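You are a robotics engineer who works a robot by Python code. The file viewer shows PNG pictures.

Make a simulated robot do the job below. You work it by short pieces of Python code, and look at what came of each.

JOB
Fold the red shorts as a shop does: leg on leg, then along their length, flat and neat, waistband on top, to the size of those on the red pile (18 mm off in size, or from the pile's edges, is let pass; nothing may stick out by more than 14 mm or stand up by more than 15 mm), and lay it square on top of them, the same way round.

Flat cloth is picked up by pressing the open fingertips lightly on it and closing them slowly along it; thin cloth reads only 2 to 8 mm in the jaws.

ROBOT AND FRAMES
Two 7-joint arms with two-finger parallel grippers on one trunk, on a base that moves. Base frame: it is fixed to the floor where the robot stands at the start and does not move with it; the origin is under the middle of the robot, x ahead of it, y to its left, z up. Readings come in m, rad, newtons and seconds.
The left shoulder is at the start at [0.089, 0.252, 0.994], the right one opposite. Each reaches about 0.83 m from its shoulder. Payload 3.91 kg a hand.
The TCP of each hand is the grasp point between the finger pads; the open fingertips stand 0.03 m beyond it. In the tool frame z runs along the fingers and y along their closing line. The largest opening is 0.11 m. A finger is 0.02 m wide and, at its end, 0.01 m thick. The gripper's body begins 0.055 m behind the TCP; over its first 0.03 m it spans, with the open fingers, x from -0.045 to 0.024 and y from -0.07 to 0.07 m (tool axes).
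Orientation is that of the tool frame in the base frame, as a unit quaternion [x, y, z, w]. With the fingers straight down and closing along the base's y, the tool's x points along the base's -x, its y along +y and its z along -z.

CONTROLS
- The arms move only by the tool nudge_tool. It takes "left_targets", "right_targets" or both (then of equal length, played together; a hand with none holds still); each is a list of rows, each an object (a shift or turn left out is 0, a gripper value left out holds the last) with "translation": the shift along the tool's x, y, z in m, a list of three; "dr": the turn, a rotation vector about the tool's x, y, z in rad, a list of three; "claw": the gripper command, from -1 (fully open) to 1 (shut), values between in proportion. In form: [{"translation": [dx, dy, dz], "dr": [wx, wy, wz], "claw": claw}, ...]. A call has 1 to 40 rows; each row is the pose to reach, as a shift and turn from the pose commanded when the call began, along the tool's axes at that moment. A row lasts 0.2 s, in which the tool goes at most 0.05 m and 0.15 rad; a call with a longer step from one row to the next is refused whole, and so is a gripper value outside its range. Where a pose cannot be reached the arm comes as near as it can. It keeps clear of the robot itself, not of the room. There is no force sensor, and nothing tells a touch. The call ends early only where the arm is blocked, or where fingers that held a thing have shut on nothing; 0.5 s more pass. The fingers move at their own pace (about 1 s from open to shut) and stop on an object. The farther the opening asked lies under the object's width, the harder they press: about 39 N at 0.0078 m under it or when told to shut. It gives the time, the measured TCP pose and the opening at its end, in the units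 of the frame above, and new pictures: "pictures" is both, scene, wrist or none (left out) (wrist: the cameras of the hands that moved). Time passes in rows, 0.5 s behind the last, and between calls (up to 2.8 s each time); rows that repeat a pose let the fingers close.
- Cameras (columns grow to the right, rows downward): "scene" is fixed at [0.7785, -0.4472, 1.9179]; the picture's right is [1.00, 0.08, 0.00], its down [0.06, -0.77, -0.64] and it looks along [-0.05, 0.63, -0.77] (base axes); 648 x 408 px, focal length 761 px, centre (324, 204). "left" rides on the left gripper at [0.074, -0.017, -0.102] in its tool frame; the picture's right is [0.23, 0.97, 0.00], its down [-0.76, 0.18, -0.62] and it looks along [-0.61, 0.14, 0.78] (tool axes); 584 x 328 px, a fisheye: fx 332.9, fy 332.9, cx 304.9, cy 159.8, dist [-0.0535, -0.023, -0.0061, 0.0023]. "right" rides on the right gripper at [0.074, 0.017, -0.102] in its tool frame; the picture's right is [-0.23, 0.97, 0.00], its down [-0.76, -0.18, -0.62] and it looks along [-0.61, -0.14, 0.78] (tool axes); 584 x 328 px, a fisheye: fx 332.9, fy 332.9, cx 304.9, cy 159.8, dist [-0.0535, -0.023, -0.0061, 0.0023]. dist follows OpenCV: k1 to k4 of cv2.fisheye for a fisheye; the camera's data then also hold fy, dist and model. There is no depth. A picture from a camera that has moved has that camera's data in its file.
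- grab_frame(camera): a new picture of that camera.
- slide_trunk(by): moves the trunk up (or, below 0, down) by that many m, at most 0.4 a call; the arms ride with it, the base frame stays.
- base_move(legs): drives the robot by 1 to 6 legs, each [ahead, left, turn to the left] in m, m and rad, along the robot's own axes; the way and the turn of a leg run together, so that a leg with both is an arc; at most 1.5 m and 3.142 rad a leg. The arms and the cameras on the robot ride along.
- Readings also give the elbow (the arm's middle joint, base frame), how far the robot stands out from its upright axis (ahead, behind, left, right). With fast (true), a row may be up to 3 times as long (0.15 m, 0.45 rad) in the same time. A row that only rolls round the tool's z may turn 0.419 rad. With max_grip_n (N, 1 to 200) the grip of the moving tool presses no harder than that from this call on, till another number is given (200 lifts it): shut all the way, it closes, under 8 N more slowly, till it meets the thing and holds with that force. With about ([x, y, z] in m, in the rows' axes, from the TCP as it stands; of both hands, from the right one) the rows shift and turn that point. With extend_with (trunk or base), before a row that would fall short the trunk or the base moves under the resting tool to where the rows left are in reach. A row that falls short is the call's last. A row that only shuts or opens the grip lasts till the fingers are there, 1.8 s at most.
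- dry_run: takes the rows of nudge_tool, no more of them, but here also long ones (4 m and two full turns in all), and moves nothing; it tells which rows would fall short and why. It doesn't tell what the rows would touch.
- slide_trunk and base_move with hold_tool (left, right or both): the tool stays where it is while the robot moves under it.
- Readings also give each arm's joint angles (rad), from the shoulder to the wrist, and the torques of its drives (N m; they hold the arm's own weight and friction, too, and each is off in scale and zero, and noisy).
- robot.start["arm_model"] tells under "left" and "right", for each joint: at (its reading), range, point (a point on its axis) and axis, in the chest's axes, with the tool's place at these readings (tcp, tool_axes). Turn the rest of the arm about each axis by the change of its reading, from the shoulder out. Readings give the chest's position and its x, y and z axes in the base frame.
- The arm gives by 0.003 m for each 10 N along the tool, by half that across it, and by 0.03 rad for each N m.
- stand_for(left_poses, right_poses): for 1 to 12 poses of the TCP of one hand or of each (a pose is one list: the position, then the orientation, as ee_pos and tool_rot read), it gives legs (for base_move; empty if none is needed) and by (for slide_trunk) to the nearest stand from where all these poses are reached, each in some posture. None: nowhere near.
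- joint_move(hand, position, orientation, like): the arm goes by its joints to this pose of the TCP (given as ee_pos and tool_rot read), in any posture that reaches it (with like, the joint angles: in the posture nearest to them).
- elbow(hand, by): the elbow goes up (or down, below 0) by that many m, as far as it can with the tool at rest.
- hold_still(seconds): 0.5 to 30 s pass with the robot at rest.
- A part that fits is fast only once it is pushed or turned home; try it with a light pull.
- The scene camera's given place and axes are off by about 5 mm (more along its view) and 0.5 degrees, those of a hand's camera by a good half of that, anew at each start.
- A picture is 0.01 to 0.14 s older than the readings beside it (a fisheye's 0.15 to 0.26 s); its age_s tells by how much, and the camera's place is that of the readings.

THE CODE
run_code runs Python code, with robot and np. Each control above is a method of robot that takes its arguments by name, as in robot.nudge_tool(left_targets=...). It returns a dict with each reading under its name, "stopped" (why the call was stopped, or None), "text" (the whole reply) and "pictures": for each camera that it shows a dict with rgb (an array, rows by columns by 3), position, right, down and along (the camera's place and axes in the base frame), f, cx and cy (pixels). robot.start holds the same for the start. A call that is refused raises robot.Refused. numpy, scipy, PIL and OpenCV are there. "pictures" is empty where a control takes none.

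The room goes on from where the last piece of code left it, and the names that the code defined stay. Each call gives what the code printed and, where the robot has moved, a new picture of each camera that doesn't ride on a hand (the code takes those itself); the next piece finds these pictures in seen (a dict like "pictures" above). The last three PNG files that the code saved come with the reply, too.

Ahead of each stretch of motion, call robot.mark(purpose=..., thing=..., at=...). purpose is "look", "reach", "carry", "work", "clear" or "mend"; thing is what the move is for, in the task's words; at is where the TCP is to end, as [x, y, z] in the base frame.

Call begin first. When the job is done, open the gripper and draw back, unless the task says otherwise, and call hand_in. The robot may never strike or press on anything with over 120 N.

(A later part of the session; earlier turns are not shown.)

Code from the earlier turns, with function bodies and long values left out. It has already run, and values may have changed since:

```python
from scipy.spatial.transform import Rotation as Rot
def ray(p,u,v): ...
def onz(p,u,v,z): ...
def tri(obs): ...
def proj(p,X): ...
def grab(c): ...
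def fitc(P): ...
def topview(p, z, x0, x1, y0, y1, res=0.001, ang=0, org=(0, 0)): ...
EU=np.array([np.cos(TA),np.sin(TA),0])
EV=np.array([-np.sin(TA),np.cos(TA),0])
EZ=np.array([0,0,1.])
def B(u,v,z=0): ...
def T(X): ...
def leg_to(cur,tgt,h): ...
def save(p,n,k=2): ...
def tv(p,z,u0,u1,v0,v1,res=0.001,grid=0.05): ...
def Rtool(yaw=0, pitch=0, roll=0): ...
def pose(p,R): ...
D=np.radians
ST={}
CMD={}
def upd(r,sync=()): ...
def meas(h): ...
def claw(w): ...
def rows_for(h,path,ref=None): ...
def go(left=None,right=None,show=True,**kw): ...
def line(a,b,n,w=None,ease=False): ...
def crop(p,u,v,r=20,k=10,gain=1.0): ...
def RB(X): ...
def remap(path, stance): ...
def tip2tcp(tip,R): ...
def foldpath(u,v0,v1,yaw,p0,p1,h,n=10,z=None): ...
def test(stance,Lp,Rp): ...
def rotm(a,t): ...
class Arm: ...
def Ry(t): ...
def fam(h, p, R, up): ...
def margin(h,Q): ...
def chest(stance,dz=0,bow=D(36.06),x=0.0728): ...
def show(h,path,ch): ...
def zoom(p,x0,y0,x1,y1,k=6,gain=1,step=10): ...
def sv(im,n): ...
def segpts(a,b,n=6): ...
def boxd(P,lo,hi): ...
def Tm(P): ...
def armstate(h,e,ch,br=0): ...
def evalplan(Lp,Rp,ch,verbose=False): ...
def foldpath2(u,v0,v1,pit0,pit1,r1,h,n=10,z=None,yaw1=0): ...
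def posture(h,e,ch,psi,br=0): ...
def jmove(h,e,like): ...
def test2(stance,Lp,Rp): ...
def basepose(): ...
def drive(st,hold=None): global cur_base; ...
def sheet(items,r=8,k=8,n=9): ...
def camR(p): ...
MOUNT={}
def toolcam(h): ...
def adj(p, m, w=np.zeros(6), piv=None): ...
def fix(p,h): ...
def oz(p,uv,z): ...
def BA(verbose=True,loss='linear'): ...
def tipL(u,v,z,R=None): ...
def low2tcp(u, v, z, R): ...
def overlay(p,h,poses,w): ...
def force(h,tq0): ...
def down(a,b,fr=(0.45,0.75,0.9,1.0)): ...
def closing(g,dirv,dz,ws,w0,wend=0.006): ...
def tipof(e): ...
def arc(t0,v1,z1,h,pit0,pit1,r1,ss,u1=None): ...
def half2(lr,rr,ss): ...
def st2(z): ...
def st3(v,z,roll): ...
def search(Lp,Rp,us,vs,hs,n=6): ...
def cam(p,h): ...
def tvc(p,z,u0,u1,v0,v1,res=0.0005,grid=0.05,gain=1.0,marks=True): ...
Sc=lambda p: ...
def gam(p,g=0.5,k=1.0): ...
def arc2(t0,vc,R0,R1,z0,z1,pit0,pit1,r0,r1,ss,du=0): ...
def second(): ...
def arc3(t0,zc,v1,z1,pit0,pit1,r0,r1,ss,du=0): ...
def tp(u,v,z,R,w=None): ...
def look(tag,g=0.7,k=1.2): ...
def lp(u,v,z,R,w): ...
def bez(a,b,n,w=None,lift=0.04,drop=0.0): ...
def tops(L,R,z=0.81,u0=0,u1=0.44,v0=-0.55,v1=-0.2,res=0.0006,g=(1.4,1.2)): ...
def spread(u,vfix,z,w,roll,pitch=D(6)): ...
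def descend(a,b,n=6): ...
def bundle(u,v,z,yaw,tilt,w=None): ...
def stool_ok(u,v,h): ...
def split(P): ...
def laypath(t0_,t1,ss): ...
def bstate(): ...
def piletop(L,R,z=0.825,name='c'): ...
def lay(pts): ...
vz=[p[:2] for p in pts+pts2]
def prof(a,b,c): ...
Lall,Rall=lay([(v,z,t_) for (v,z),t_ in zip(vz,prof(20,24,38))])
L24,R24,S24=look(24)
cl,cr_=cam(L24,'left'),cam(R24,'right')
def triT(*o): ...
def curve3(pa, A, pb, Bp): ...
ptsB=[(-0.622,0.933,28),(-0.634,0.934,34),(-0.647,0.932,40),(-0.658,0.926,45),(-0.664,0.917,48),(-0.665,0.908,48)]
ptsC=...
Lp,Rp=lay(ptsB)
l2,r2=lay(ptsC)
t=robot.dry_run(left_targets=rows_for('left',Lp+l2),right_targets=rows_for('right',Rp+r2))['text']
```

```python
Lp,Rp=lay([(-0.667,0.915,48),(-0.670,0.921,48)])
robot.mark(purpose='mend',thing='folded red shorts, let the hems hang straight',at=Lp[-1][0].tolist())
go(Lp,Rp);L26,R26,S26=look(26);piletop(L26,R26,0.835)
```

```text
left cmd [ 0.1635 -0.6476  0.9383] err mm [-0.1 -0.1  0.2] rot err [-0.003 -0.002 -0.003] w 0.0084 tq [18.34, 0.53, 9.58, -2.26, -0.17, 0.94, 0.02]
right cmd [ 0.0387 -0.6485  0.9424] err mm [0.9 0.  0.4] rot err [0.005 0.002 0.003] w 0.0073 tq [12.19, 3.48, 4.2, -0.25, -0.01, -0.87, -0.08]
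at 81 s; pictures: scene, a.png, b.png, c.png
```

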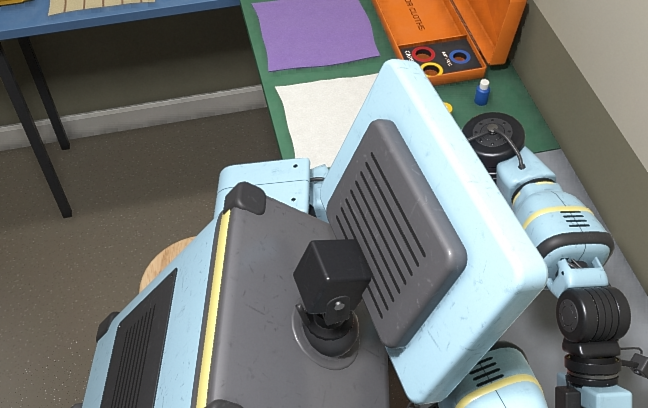

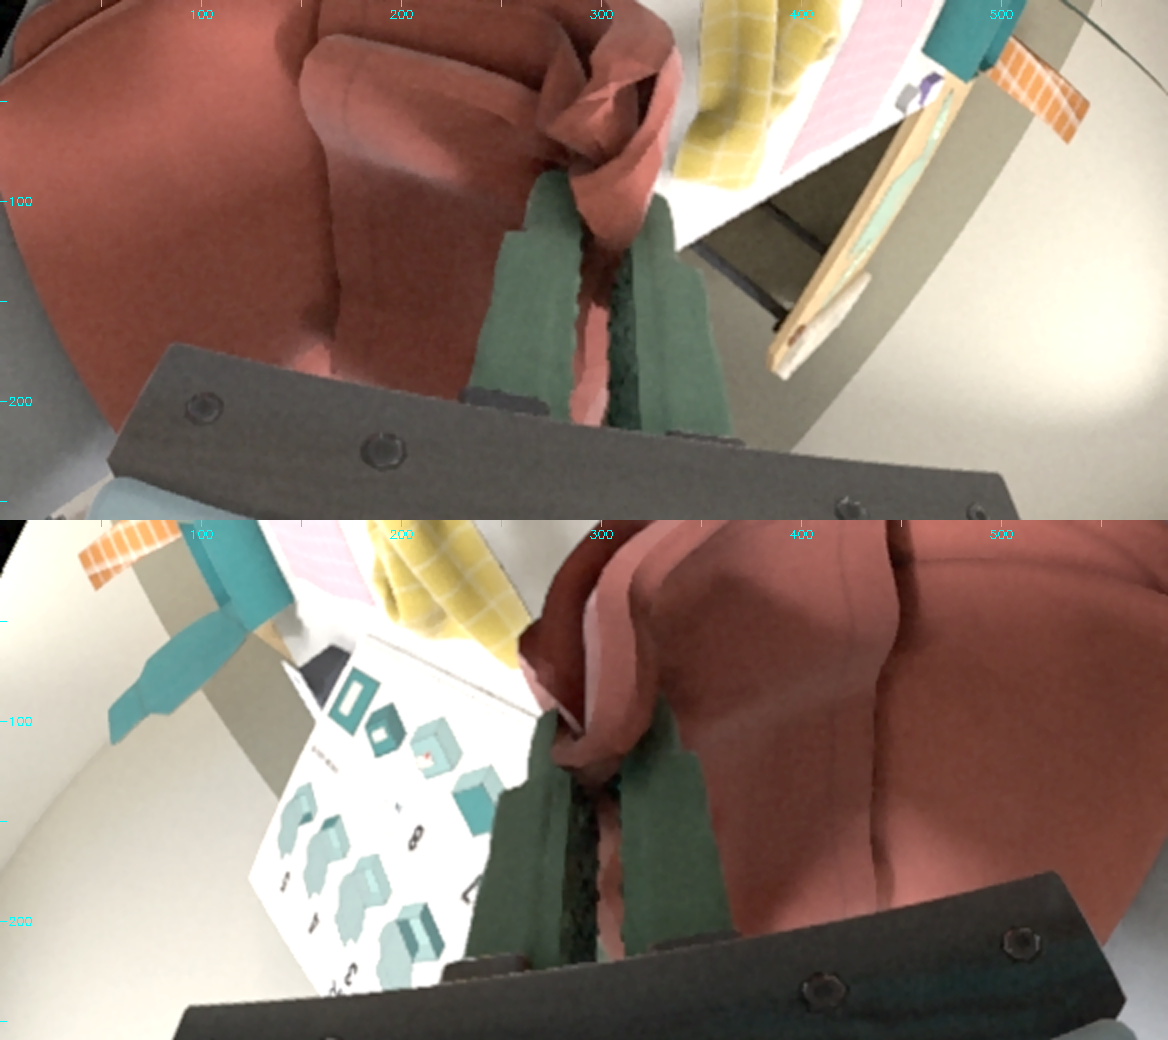

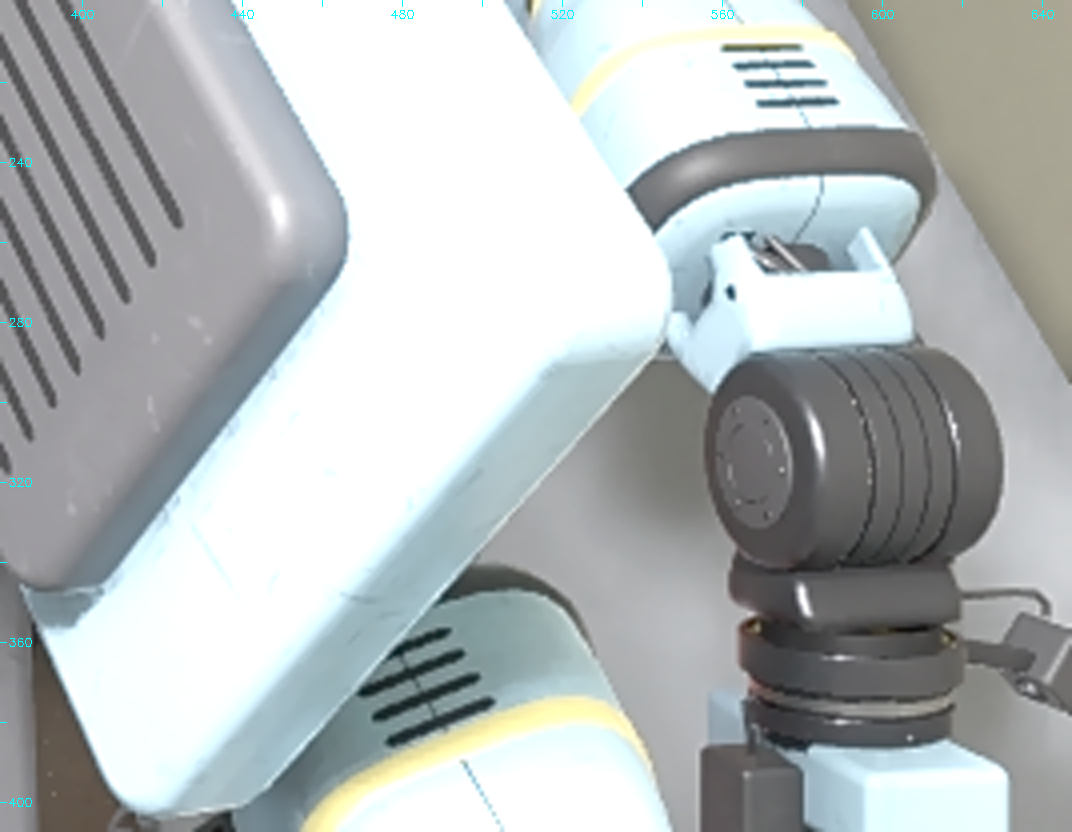

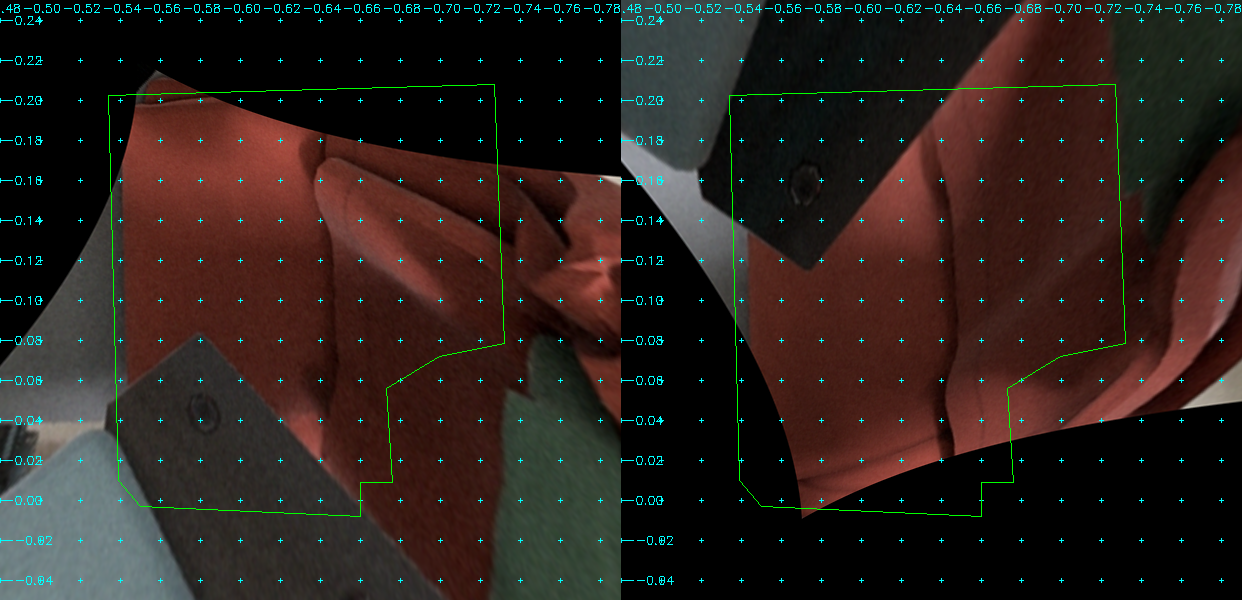

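```python
ptsD=[(-0.669,0.914,48),(-0.664,0.908,48),(-0.652,0.907,48),(-0.638,0.907,47),(-0.624,0.906,46),(-0.611,0.904,45),(-0.601,0.900,44)]
Lp,Rp=lay(ptsD)
t=robot.dry_run(left_targets=rows_for('left',Lp),right_targets=rows_for('right',Rp))['text'];print(t)
if t.startswith('every'):
    robot.mark(purpose='carry',thing='folded red shorts onto the red pile',at=Lall[-1][0].tolist())
    go(Lp,Rp);L27,R27,S27=look(27);piletop(L27,R27,0.83)
```

```text
every row is in reach
left cmd [ 0.1616 -0.58    0.9188] err mm [-1.1  0.1  0. ] rot err [-0.005 -0.003 -0.002] w 0.0084 tq [17.61, -0.32, 9.46, -2.77, -0.06, 0.69, 0.0]
right cmd [ 0.0368 -0.5809  0.9229] err mm [0.2 0.3 0.2] rot err [-0.002  0.002 -0.004] w 0.0073 tq [12.51, 5.14, 5.09, 0.69, 0.05, -0.59, -0.14]
at 83 s; pictures: scene, a.png, b.png, c.png
```

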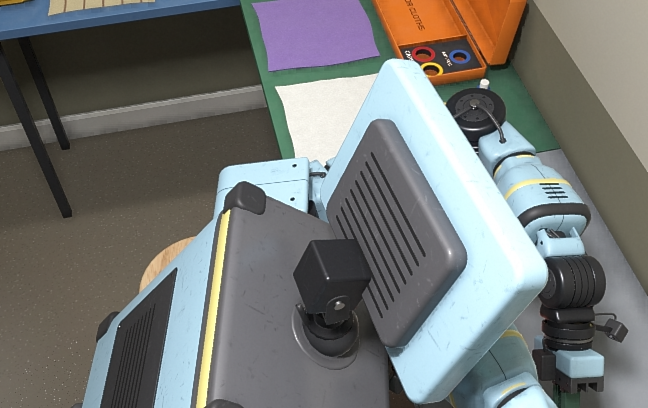

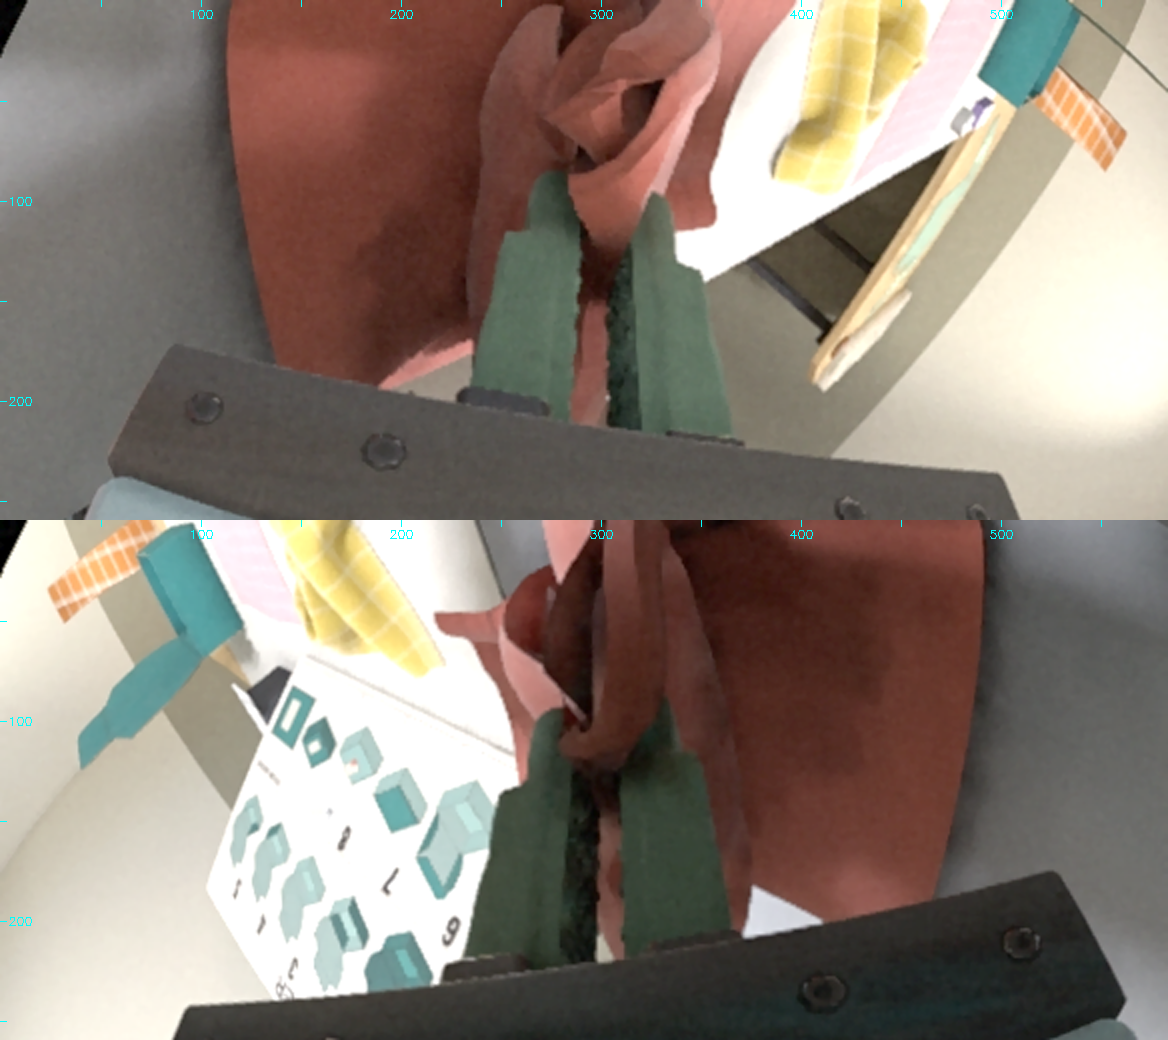

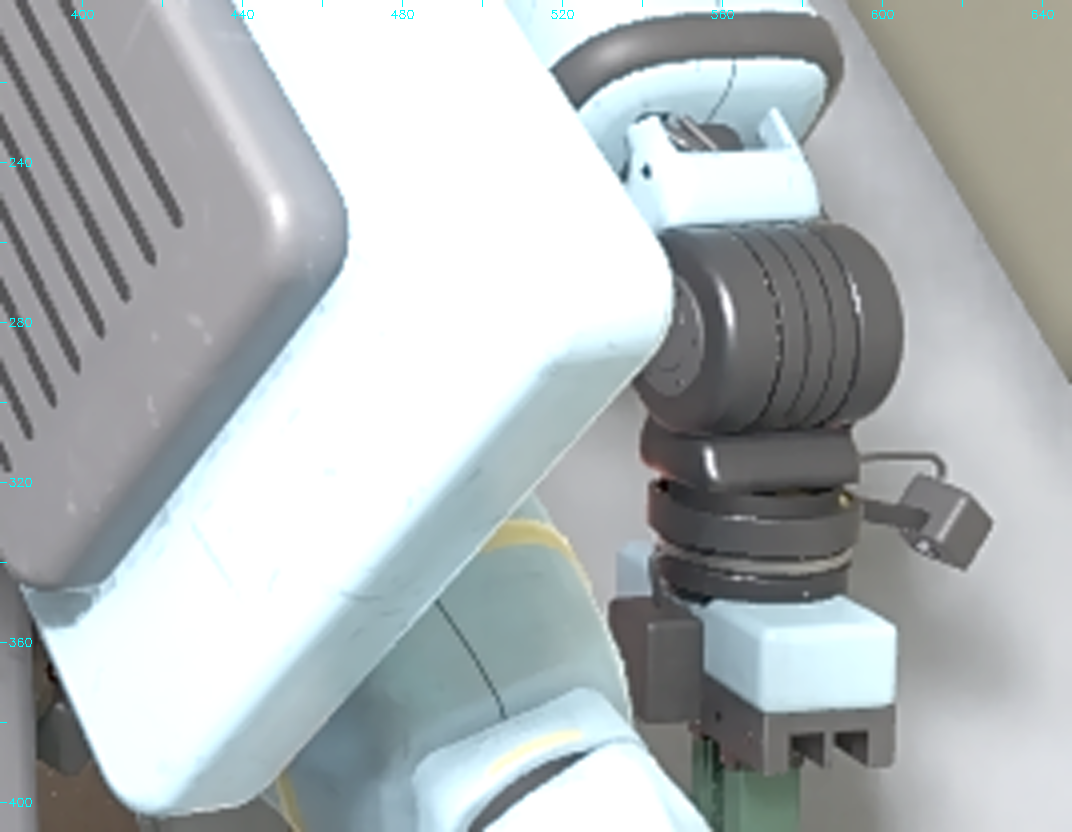

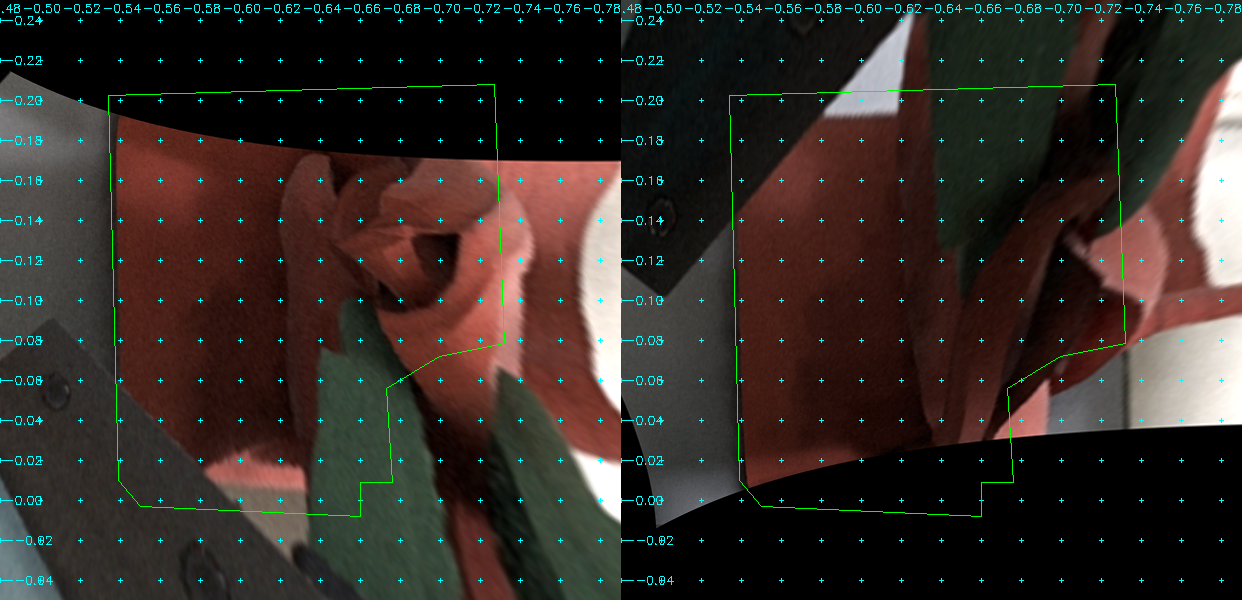

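```python
print('corner',triT((cam(L27,'left'),357,111),(cam(R27,'right'),216,48)))
ptsE=[(-0.588,0.894,43),(-0.574,0.885,41),(-0.562,0.875,39),(-0.553,0.865,37),(-0.550,0.857,37),(-0.553,0.851,38),(-0.559,0.847,40)]
Lp,Rp=lay(ptsE)
t=robot.dry_run(left_targets=rows_for('left',Lp),right_targets=rows_for('right',Rp))['text'];print(t)
if t.startswith('every'):
    robot.mark(purpose='carry',thing='folded red shorts onto the red pile',at=Lp[-1][0].tolist())
    go(Lp,Rp);L28,R28,S28=look(28);piletop(L28,R28,0.835)
```

```text
corner (array([ 0.0667, -0.7412,  0.8606]), array([0.0009, 0.0009]))
every row is in reach
left cmd [ 0.1604 -0.5396  0.8672] err mm [-0.5 -0.1  1.6] rot err [-0.005 -0.002 -0.002] w 0.0084 tq [15.49, 0.19, 8.62, -1.11, -0.37, 0.71, 0.09]
right cmd [ 0.0356 -0.5405  0.8713] err mm [0.5 0.2 1.3] rot err [ 0.002 -0.003  0.   ] w 0.0073 tq [10.43, 5.24, 4.82, 1.71, 0.47, -0.2, -0.08]
at 85 s; pictures: scene, a.png, b.png, c.png
```

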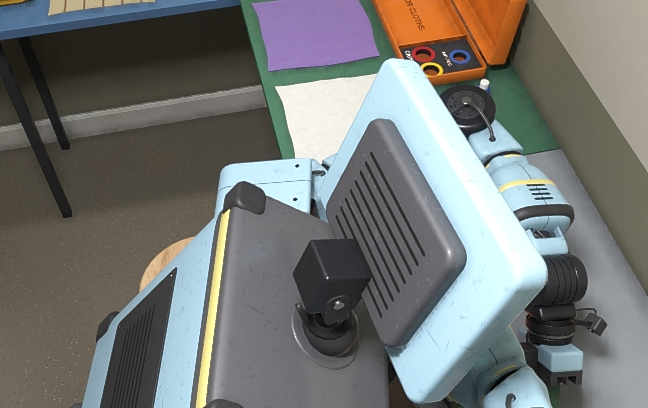

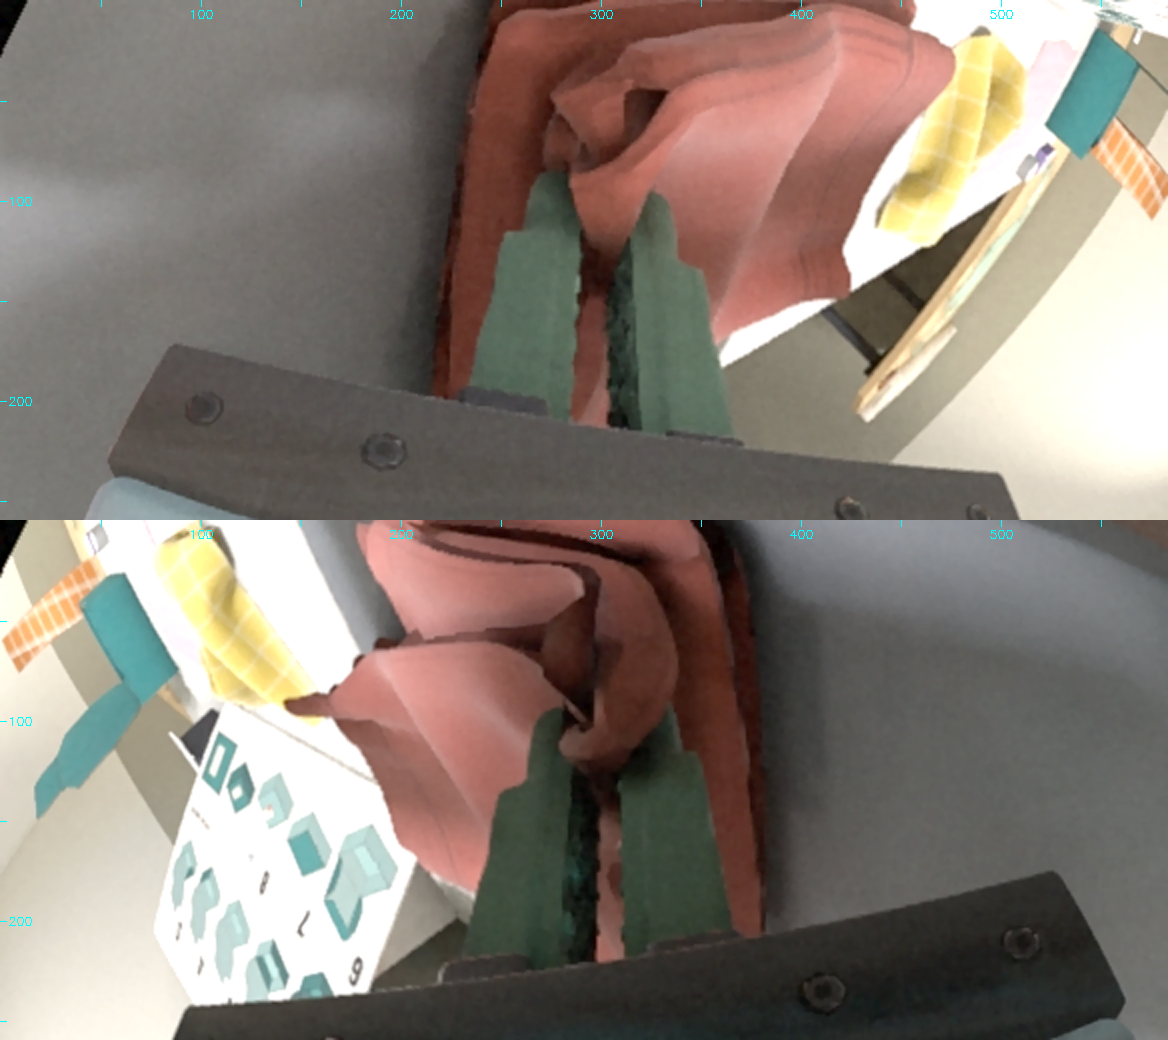

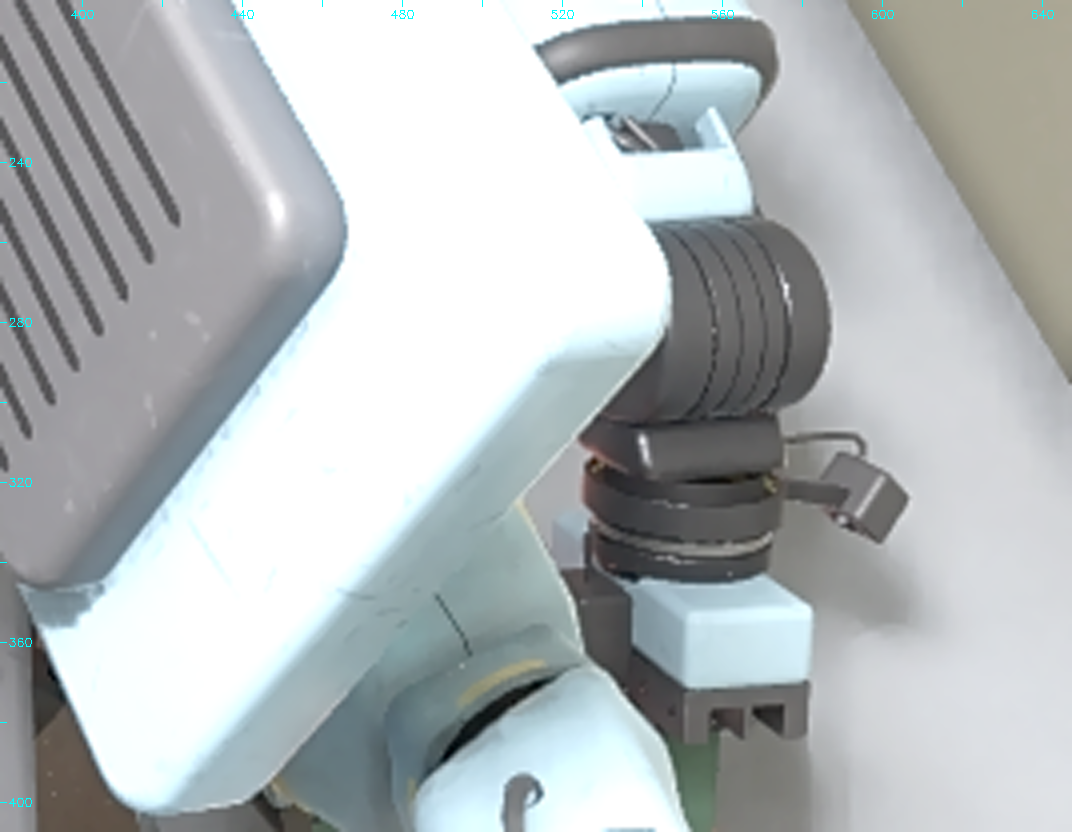

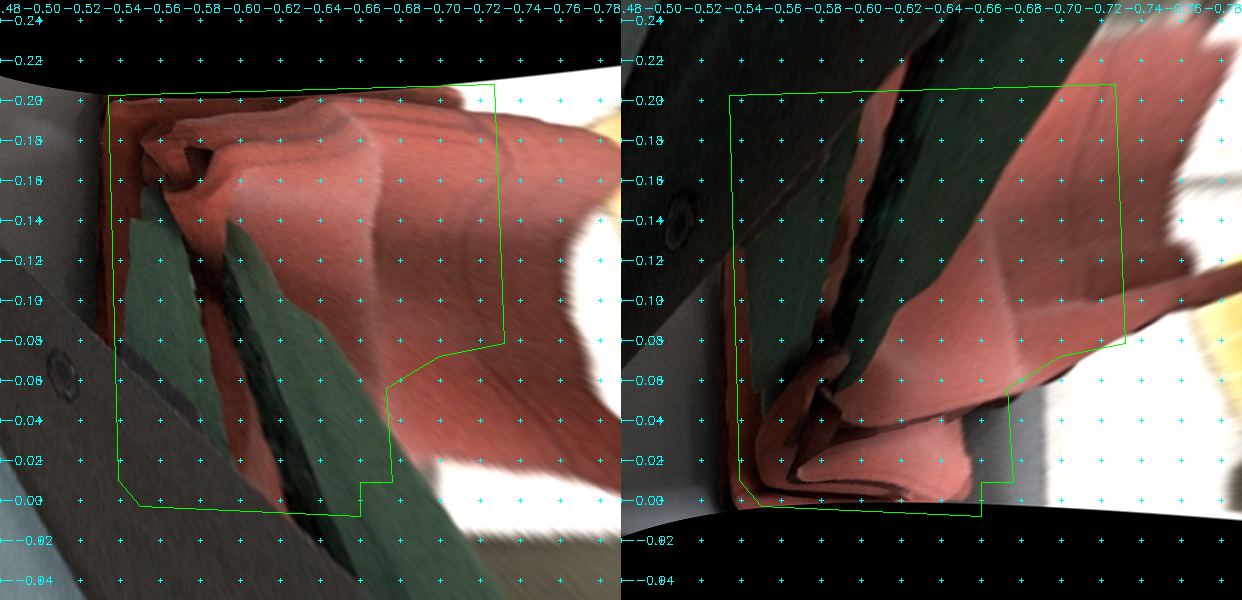

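```python
def release(h):
    p,R=CMD[h];w0=ST[h+'_grip_width'];up=R[:,1]*np.sign(R[2,1]);out=[]
    for w in(0.015,0.025,0.036): out.append((p+up*(w-w0)/2+0.0025*EZ,R,w))
    p=out[-1][0]
    for dv,dz,dt in((0.008,0.003,1),(0.02,0.010,4),(0.03,0.022,9)):
        R2=Rot.from_rotvec(D(dt)*EU).as_matrix()@R;tip=p+0.03*R[:,2]+dv*EV+dz*EZ;out.append((tip2tcp(tip,R2),R2,0.036))
    return out
Lp,Rp=release('left'),release('right')
print([tipof(e) for e in Lp]);print(Lp[-1][1][:,2]@np.c_[EU,EV,EZ])
vL=tp(0.215,-0.56,0.96,Rtool(D(-165),D(5),0));vR=tp(0.0,-0.58,0.96,Rtool(D(-10),D(0),0))
l2=bez(Lp[-1],vL,7,0.06,0.06);r2=bez(Rp[-1],vR,7,0.06,0.06)
t=robot.dry_run(left_targets=rows_for('left',Lp+l2),right_targets=rows_for('right',Rp+r2))['text'];print(t)
```

```text
[array([ 0.1558, -0.5612,  0.8491]), array([ 0.1559, -0.5651,  0.8524]), array([ 0.1561, -0.5693,  0.8559]), array([ 0.1561, -0.5613,  0.8589]), array([ 0.1561, -0.5493,  0.8659]), array([ 0.1561, -0.5393,  0.8779])]
[-0.1559 -0.5118 -0.8449]
right hand would fall short: row 8, 9, 10, 11, 12, 13 (row 8: the arm would meet the robot's body; short by 0.013 m and 0.07 rad; another posture of the arm reaches the last pose; with extend_with the robot looks for a place from which the rows are in reach)
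at 85 s; pictures: scene
```

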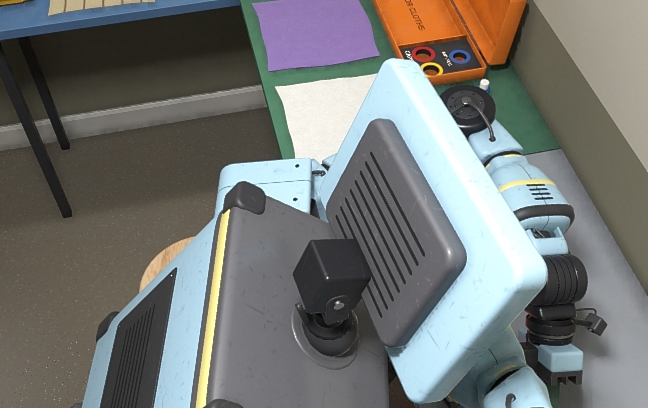

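```python
robot.mark(purpose='clear',thing='folded red shorts on the red pile',at=Lp[-1][0].tolist())
go(Lp,Rp);L29,R29,S29=look(29);piletop(L29,R29,0.845)
```

```text
left cmd [ 0.1607 -0.5239  0.9032] err mm [0.1 0.  0.2] rot err [-0.006 -0.005  0.003] w 0.0354 tq [16.11, -0.81, 9.24, -1.87, 0.14, 0.57, -0.03]
right cmd [ 0.0359 -0.5252  0.9077] err mm [-0.3 -0.1  1.1] rot err [ 0.003 -0.002  0.003] w 0.0362 tq [11.53, 5.49, 5.66, 0.22, -0.21, -0.26, -0.04]
at 87 s; pictures: scene, a.png, b.png, c.png
```

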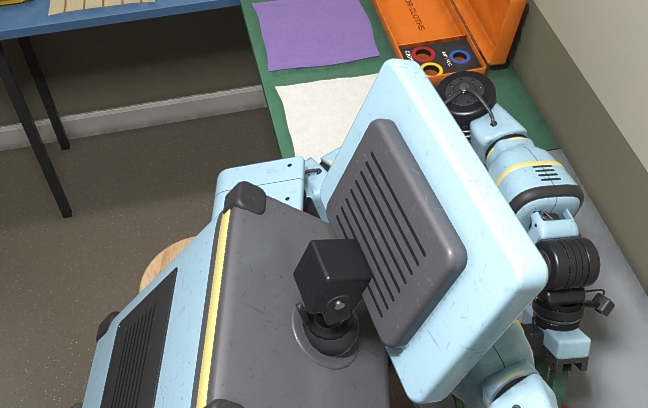

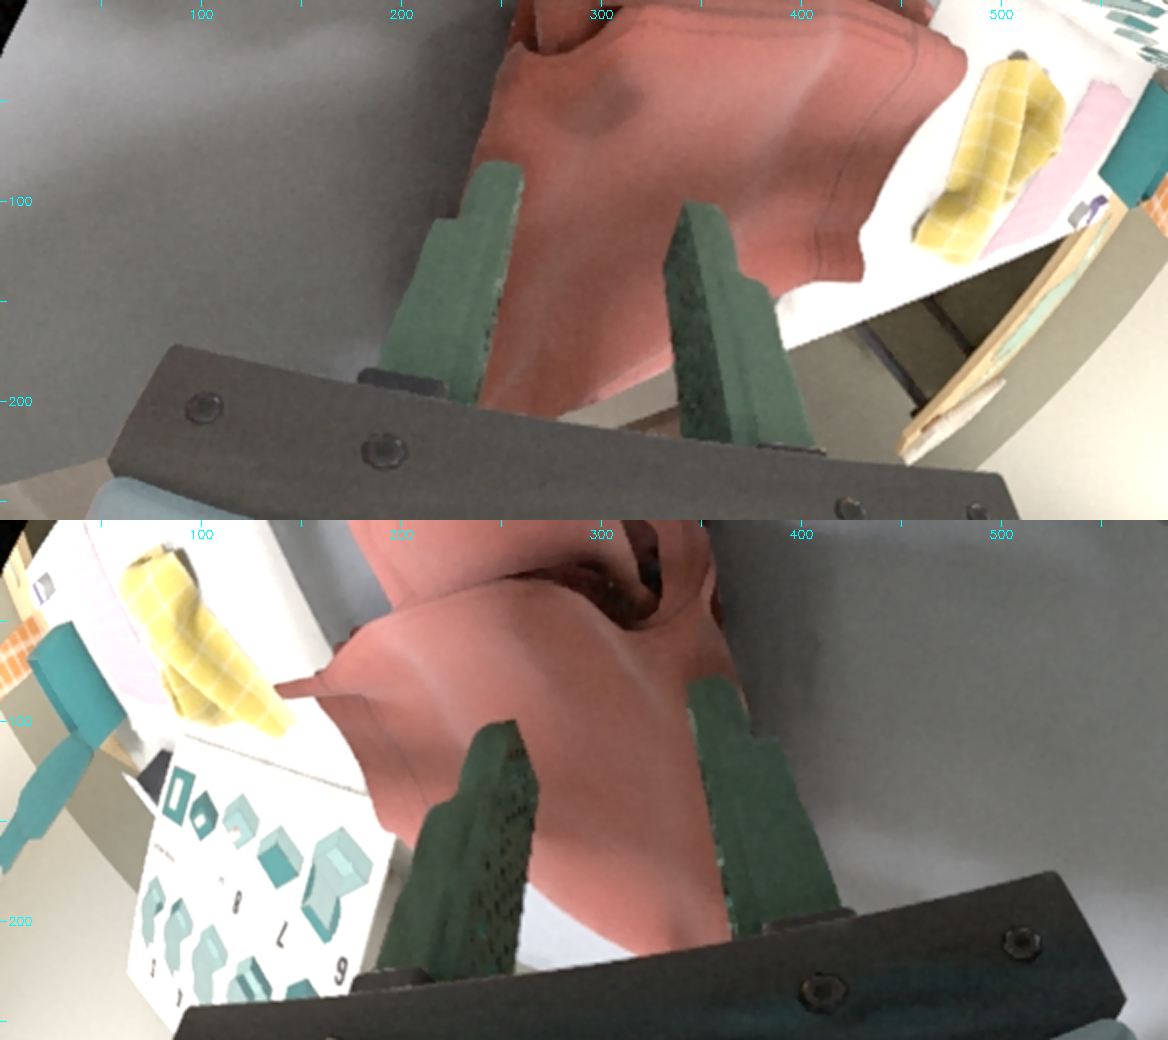

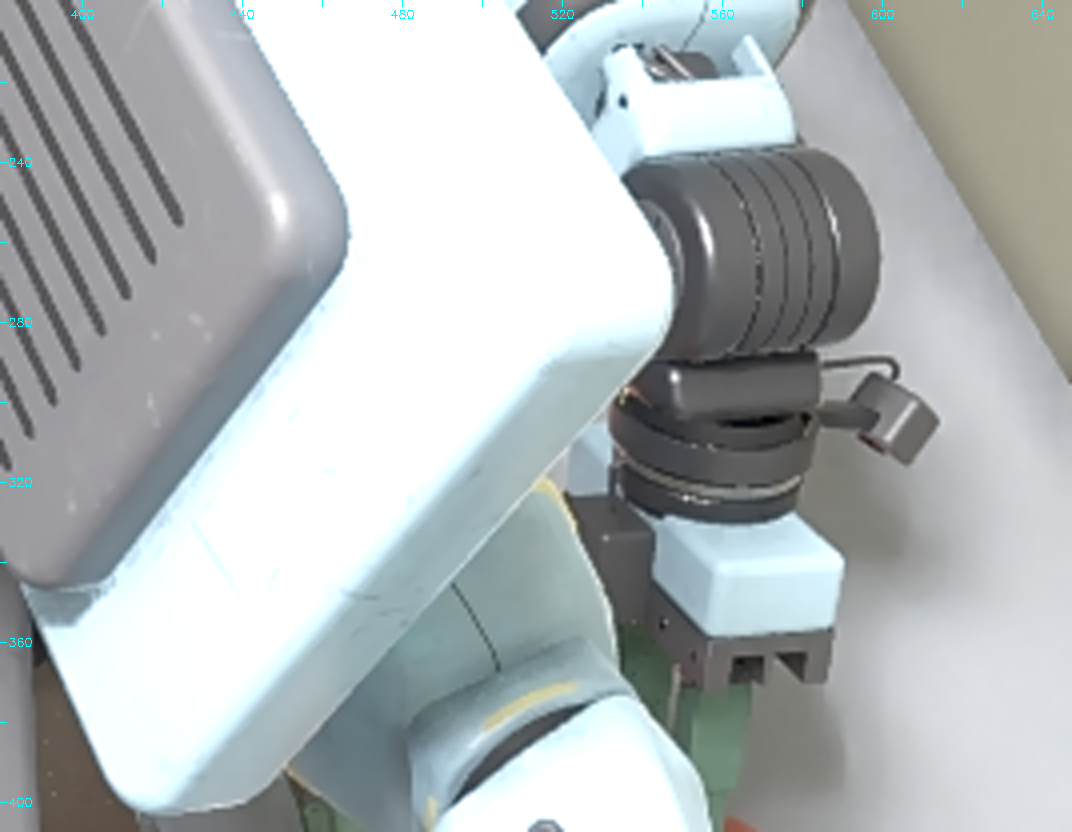

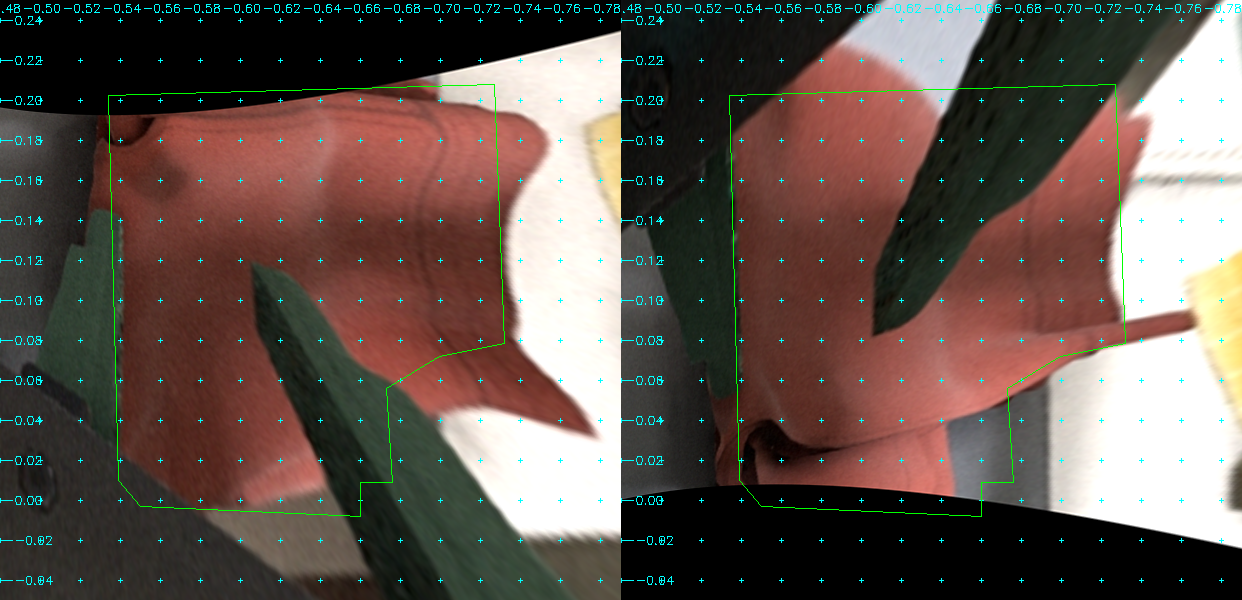

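```python
ok=None
for vr in [tp(0.0,-0.64,0.955,Rtool(0,0)),tp(0.0,-0.64,0.94,Rtool(0,D(5))),tp(0.01,-0.64,0.94,Rtool(D(-10),D(5))),tp(0.02,-0.64,0.95,Rtool(0,D(0)))]:
  for vl in [tp(0.205,-0.615,0.965,Rtool(D(-175),D(0),D(8))),tp(0.2,-0.60,0.96,Rtool(D(-165),D(3),D(12)))]:
    l2=bez(CMD['left'],vl,8,0.11,0.05);r2=bez(CMD['right'],vr,8,0.11,0.025)
    l2=[(e[0],e[1],0.036 if i<2 else 0.11) for i,e in enumerate(l2)];r2=[(e[0],e[1],0.036 if i<2 else 0.11) for i,e in enumerate(r2)]
    t=robot.dry_run(left_targets=rows_for('left',l2),right_targets=rows_for('right',r2))['text'];print(t[:150])
    if t.startswith('every') and ok is None: ok=(l2,r2)
if ok:
    for a,b in zip(*ok): print(tipof(a),tipof(b),np.degrees(np.arccos(-b[1][2,2])).round())
```

```text
right hand would fall short: row 3, 4, 5, 6, 7, 8 (row 3: the arm would meet the robot's body; short by 0.009 m and 0.035 rad; another posture of the 
right hand would fall short: row 3, 4, 5, 6, 7, 8 (row 3: the arm would meet the robot's body; short by 0.009 m and 0.035 rad; another posture of the 
right hand would fall short: row 3, 4, 5, 6, 7, 8 (row 3: the arm would meet the robot's body; short by 0.004 m and 0.017 rad; another posture of the 
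right hand would fall short: row 3, 4, 5, 6, 7, 8 (row 3: the arm would meet the robot's body; short by 0.004 m and 0.017 rad; another posture of the 
right hand would fall short: row 4, 5, 6, 7, 8 (row 4: the arm would meet the robot's body; short by 0.018 m and 0.07 rad; another posture of the arm 
right hand would fall short: row 4, 5, 6, 7, 8 (row 4: the arm would meet the robot's body; short by 0.018 m and 0.07 rad; another posture of the arm 
right hand would fall short: row 4, 5, 6, 7, 8 (row 4: the arm would meet the robot's body; short by 0.014 m and 0.052 rad; another posture of the arm
right hand would fall short: row 4, 5, 6, 7, 8 (row 4: the arm would meet the robot's body; short by 0.014 m and 0.052 rad; another posture of the arm
at 87 s; pictures: scene
```

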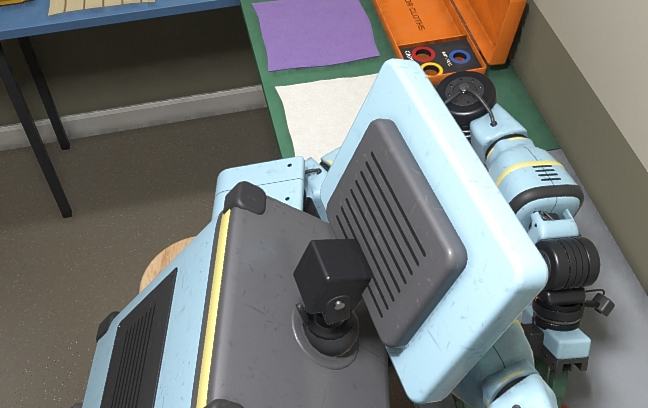

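```python
vl=tp(0.205,-0.615,0.965,Rtool(D(-175),D(0),D(8)))
cands=[(u,v,z,y,p) for u,v,z,y,p in[(0.03,-0.66,0.95,20,0),(0.035,-0.66,0.95,20,-8),(0.03,-0.68,0.95,35,-5),(0.02,-0.70,0.95,45,0),(0.04,-0.70,0.95,50,-5),(0.04,-0.65,0.94,5,-10),(0.02,-0.68,0.94,30,-8)]]
for u,v,z,y,p_ in cands:
    vr=tp(u,v,z,Rtool(D(y),D(p_)))
    l2=bez(CMD['left'],vl,10,0.11,0.05);r2=bez(CMD['right'],vr,10,0.11,0.015)
    t=robot.dry_run(left_targets=rows_for('left',l2),right_targets=rows_for('right',r2))['text'];print((u,v,z,y,p_),T(vr[0]+vr[1]@MOUNT['right'][0]),t[:130])
```

```text
(0.03, -0.66, 0.95, 20, 0) [-0.0454 -0.6693  1.082 ] every row is in reach
(0.035, -0.66, 0.95, 20, -8) [-0.0224 -0.6628  1.091 ] every row is in reach
(0.03, -0.68, 0.95, 35, -5) [-0.0307 -0.7018  1.0879] every row is in reach
(0.02, -0.7, 0.95, 45, 0) [-0.0443 -0.7403  1.082 ] every row is in reach
(0.04, -0.7, 0.95, 50, -5) [-0.013  -0.7367  1.0879] every row is in reach
(0.04, -0.65, 0.94, 5, -10) [-0.0112 -0.6374  1.0828] every row is in reach
(0.02, -0.68, 0.94, 30, -8) [-0.0361 -0.6927  1.081 ] every row is in reach
at 87 s; pictures: scene
```

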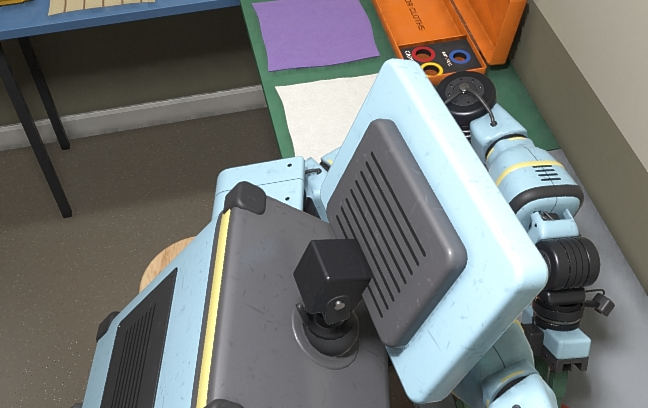

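```python
vr=tp(0.03,-0.658,0.952,Rtool(D(18),D(-5)))
l2=bez(CMD['left'],vl,10,0.11,0.06);r2=bez(CMD['right'],vr,10,0.11,0.05)
l2=[(e[0],e[1],0.036 if i<3 else 0.11) for i,e in enumerate(l2)];r2=[(e[0],e[1],0.036 if i<3 else 0.11) for i,e in enumerate(r2)]
t=robot.dry_run(left_targets=rows_for('left',l2),right_targets=rows_for('right',r2))['text'];print(t)
if t.startswith('every'):
    robot.mark(purpose='clear',thing='folded red shorts on the red pile',at=vl[0].tolist())
    go(l2,r2);L30,R30,S30=look(30);piletop(L30,R30,0.845)
```

```text
every row is in reach
left cmd [ 0.2046 -0.6108  0.9947] err mm [-0.2  0.3  0.5] rot err [ 0.002 -0.003  0.   ] w 0.1099 tq [18.42, 2.9, 7.84, -3.07, -0.08, 0.12, 0.02]
right cmd [ 0.0325 -0.6572  0.9819] err mm [ 0.2 -0.2  0.3] rot err [-0.002  0.002 -0.   ] w 0.1096 tq [13.97, -0.31, 5.52, 0.1, 0.05, 0.07, -0.05]
at 90 s; pictures: scene, a.png, b.png, c.png
```

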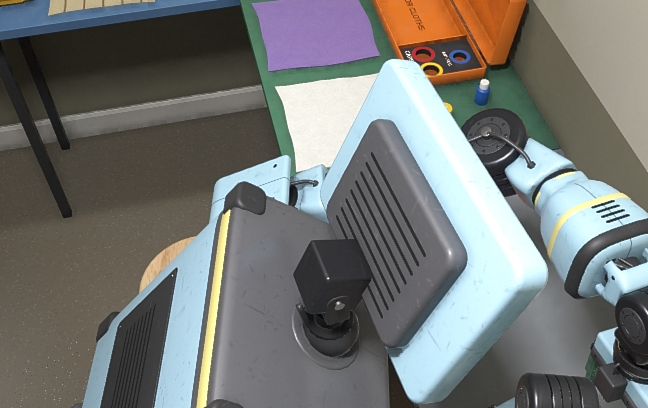

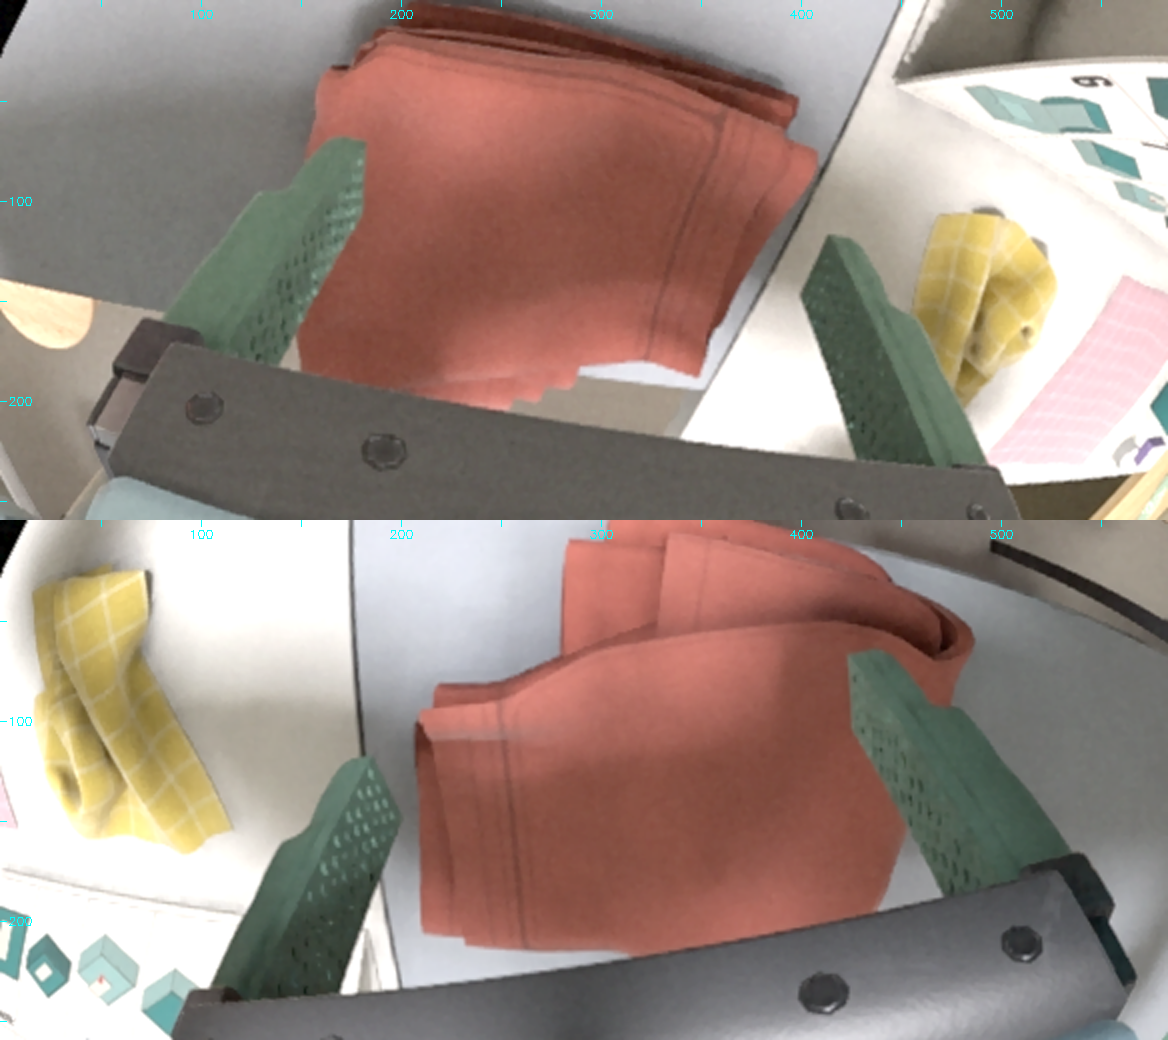

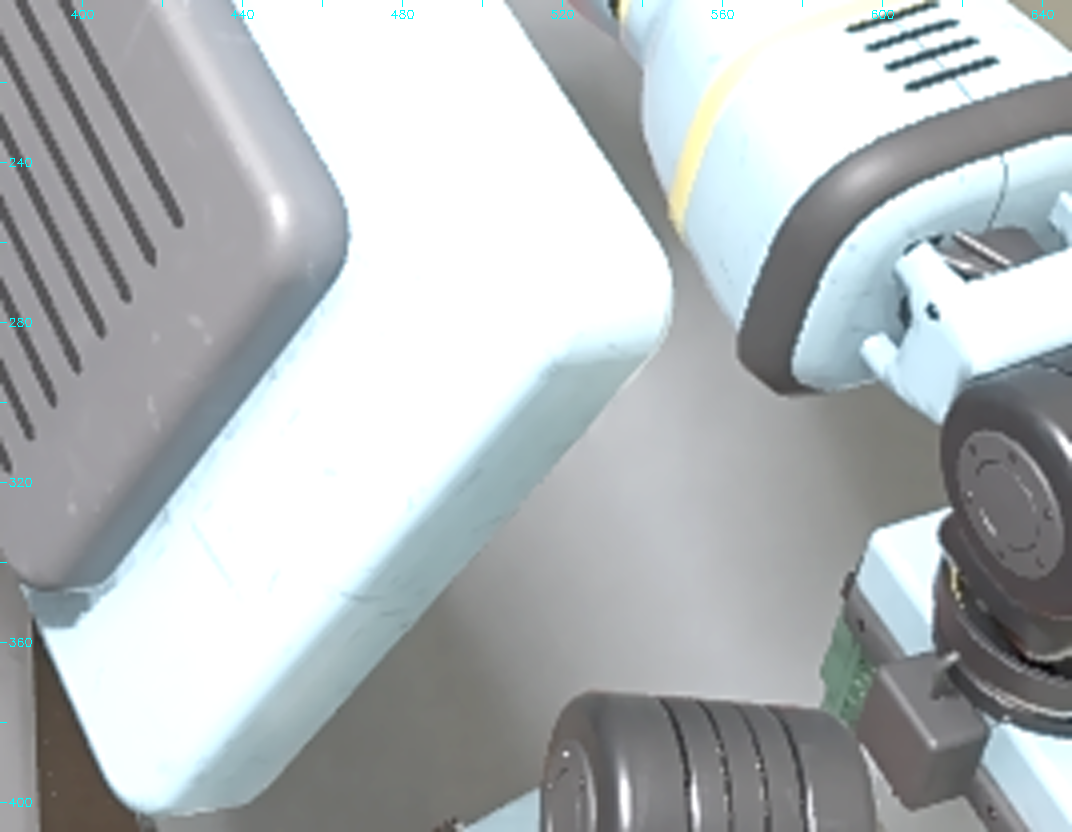

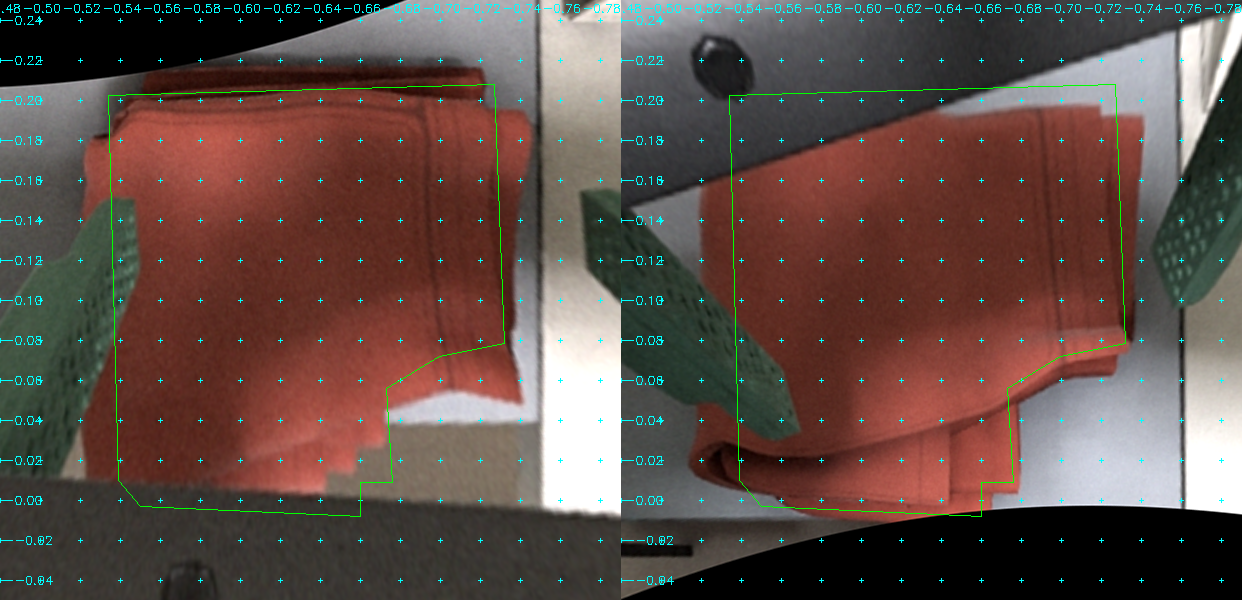

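```python
sv(zoom(gam(L30,0.8,1.3),130,0,430,220,5,1,10),'a');sv(zoom(gam(R30,0.8,1.3),190,0,500,230,5,1,10),'b')
```

```text
at 90 s; pictures: a.png, b.png
```

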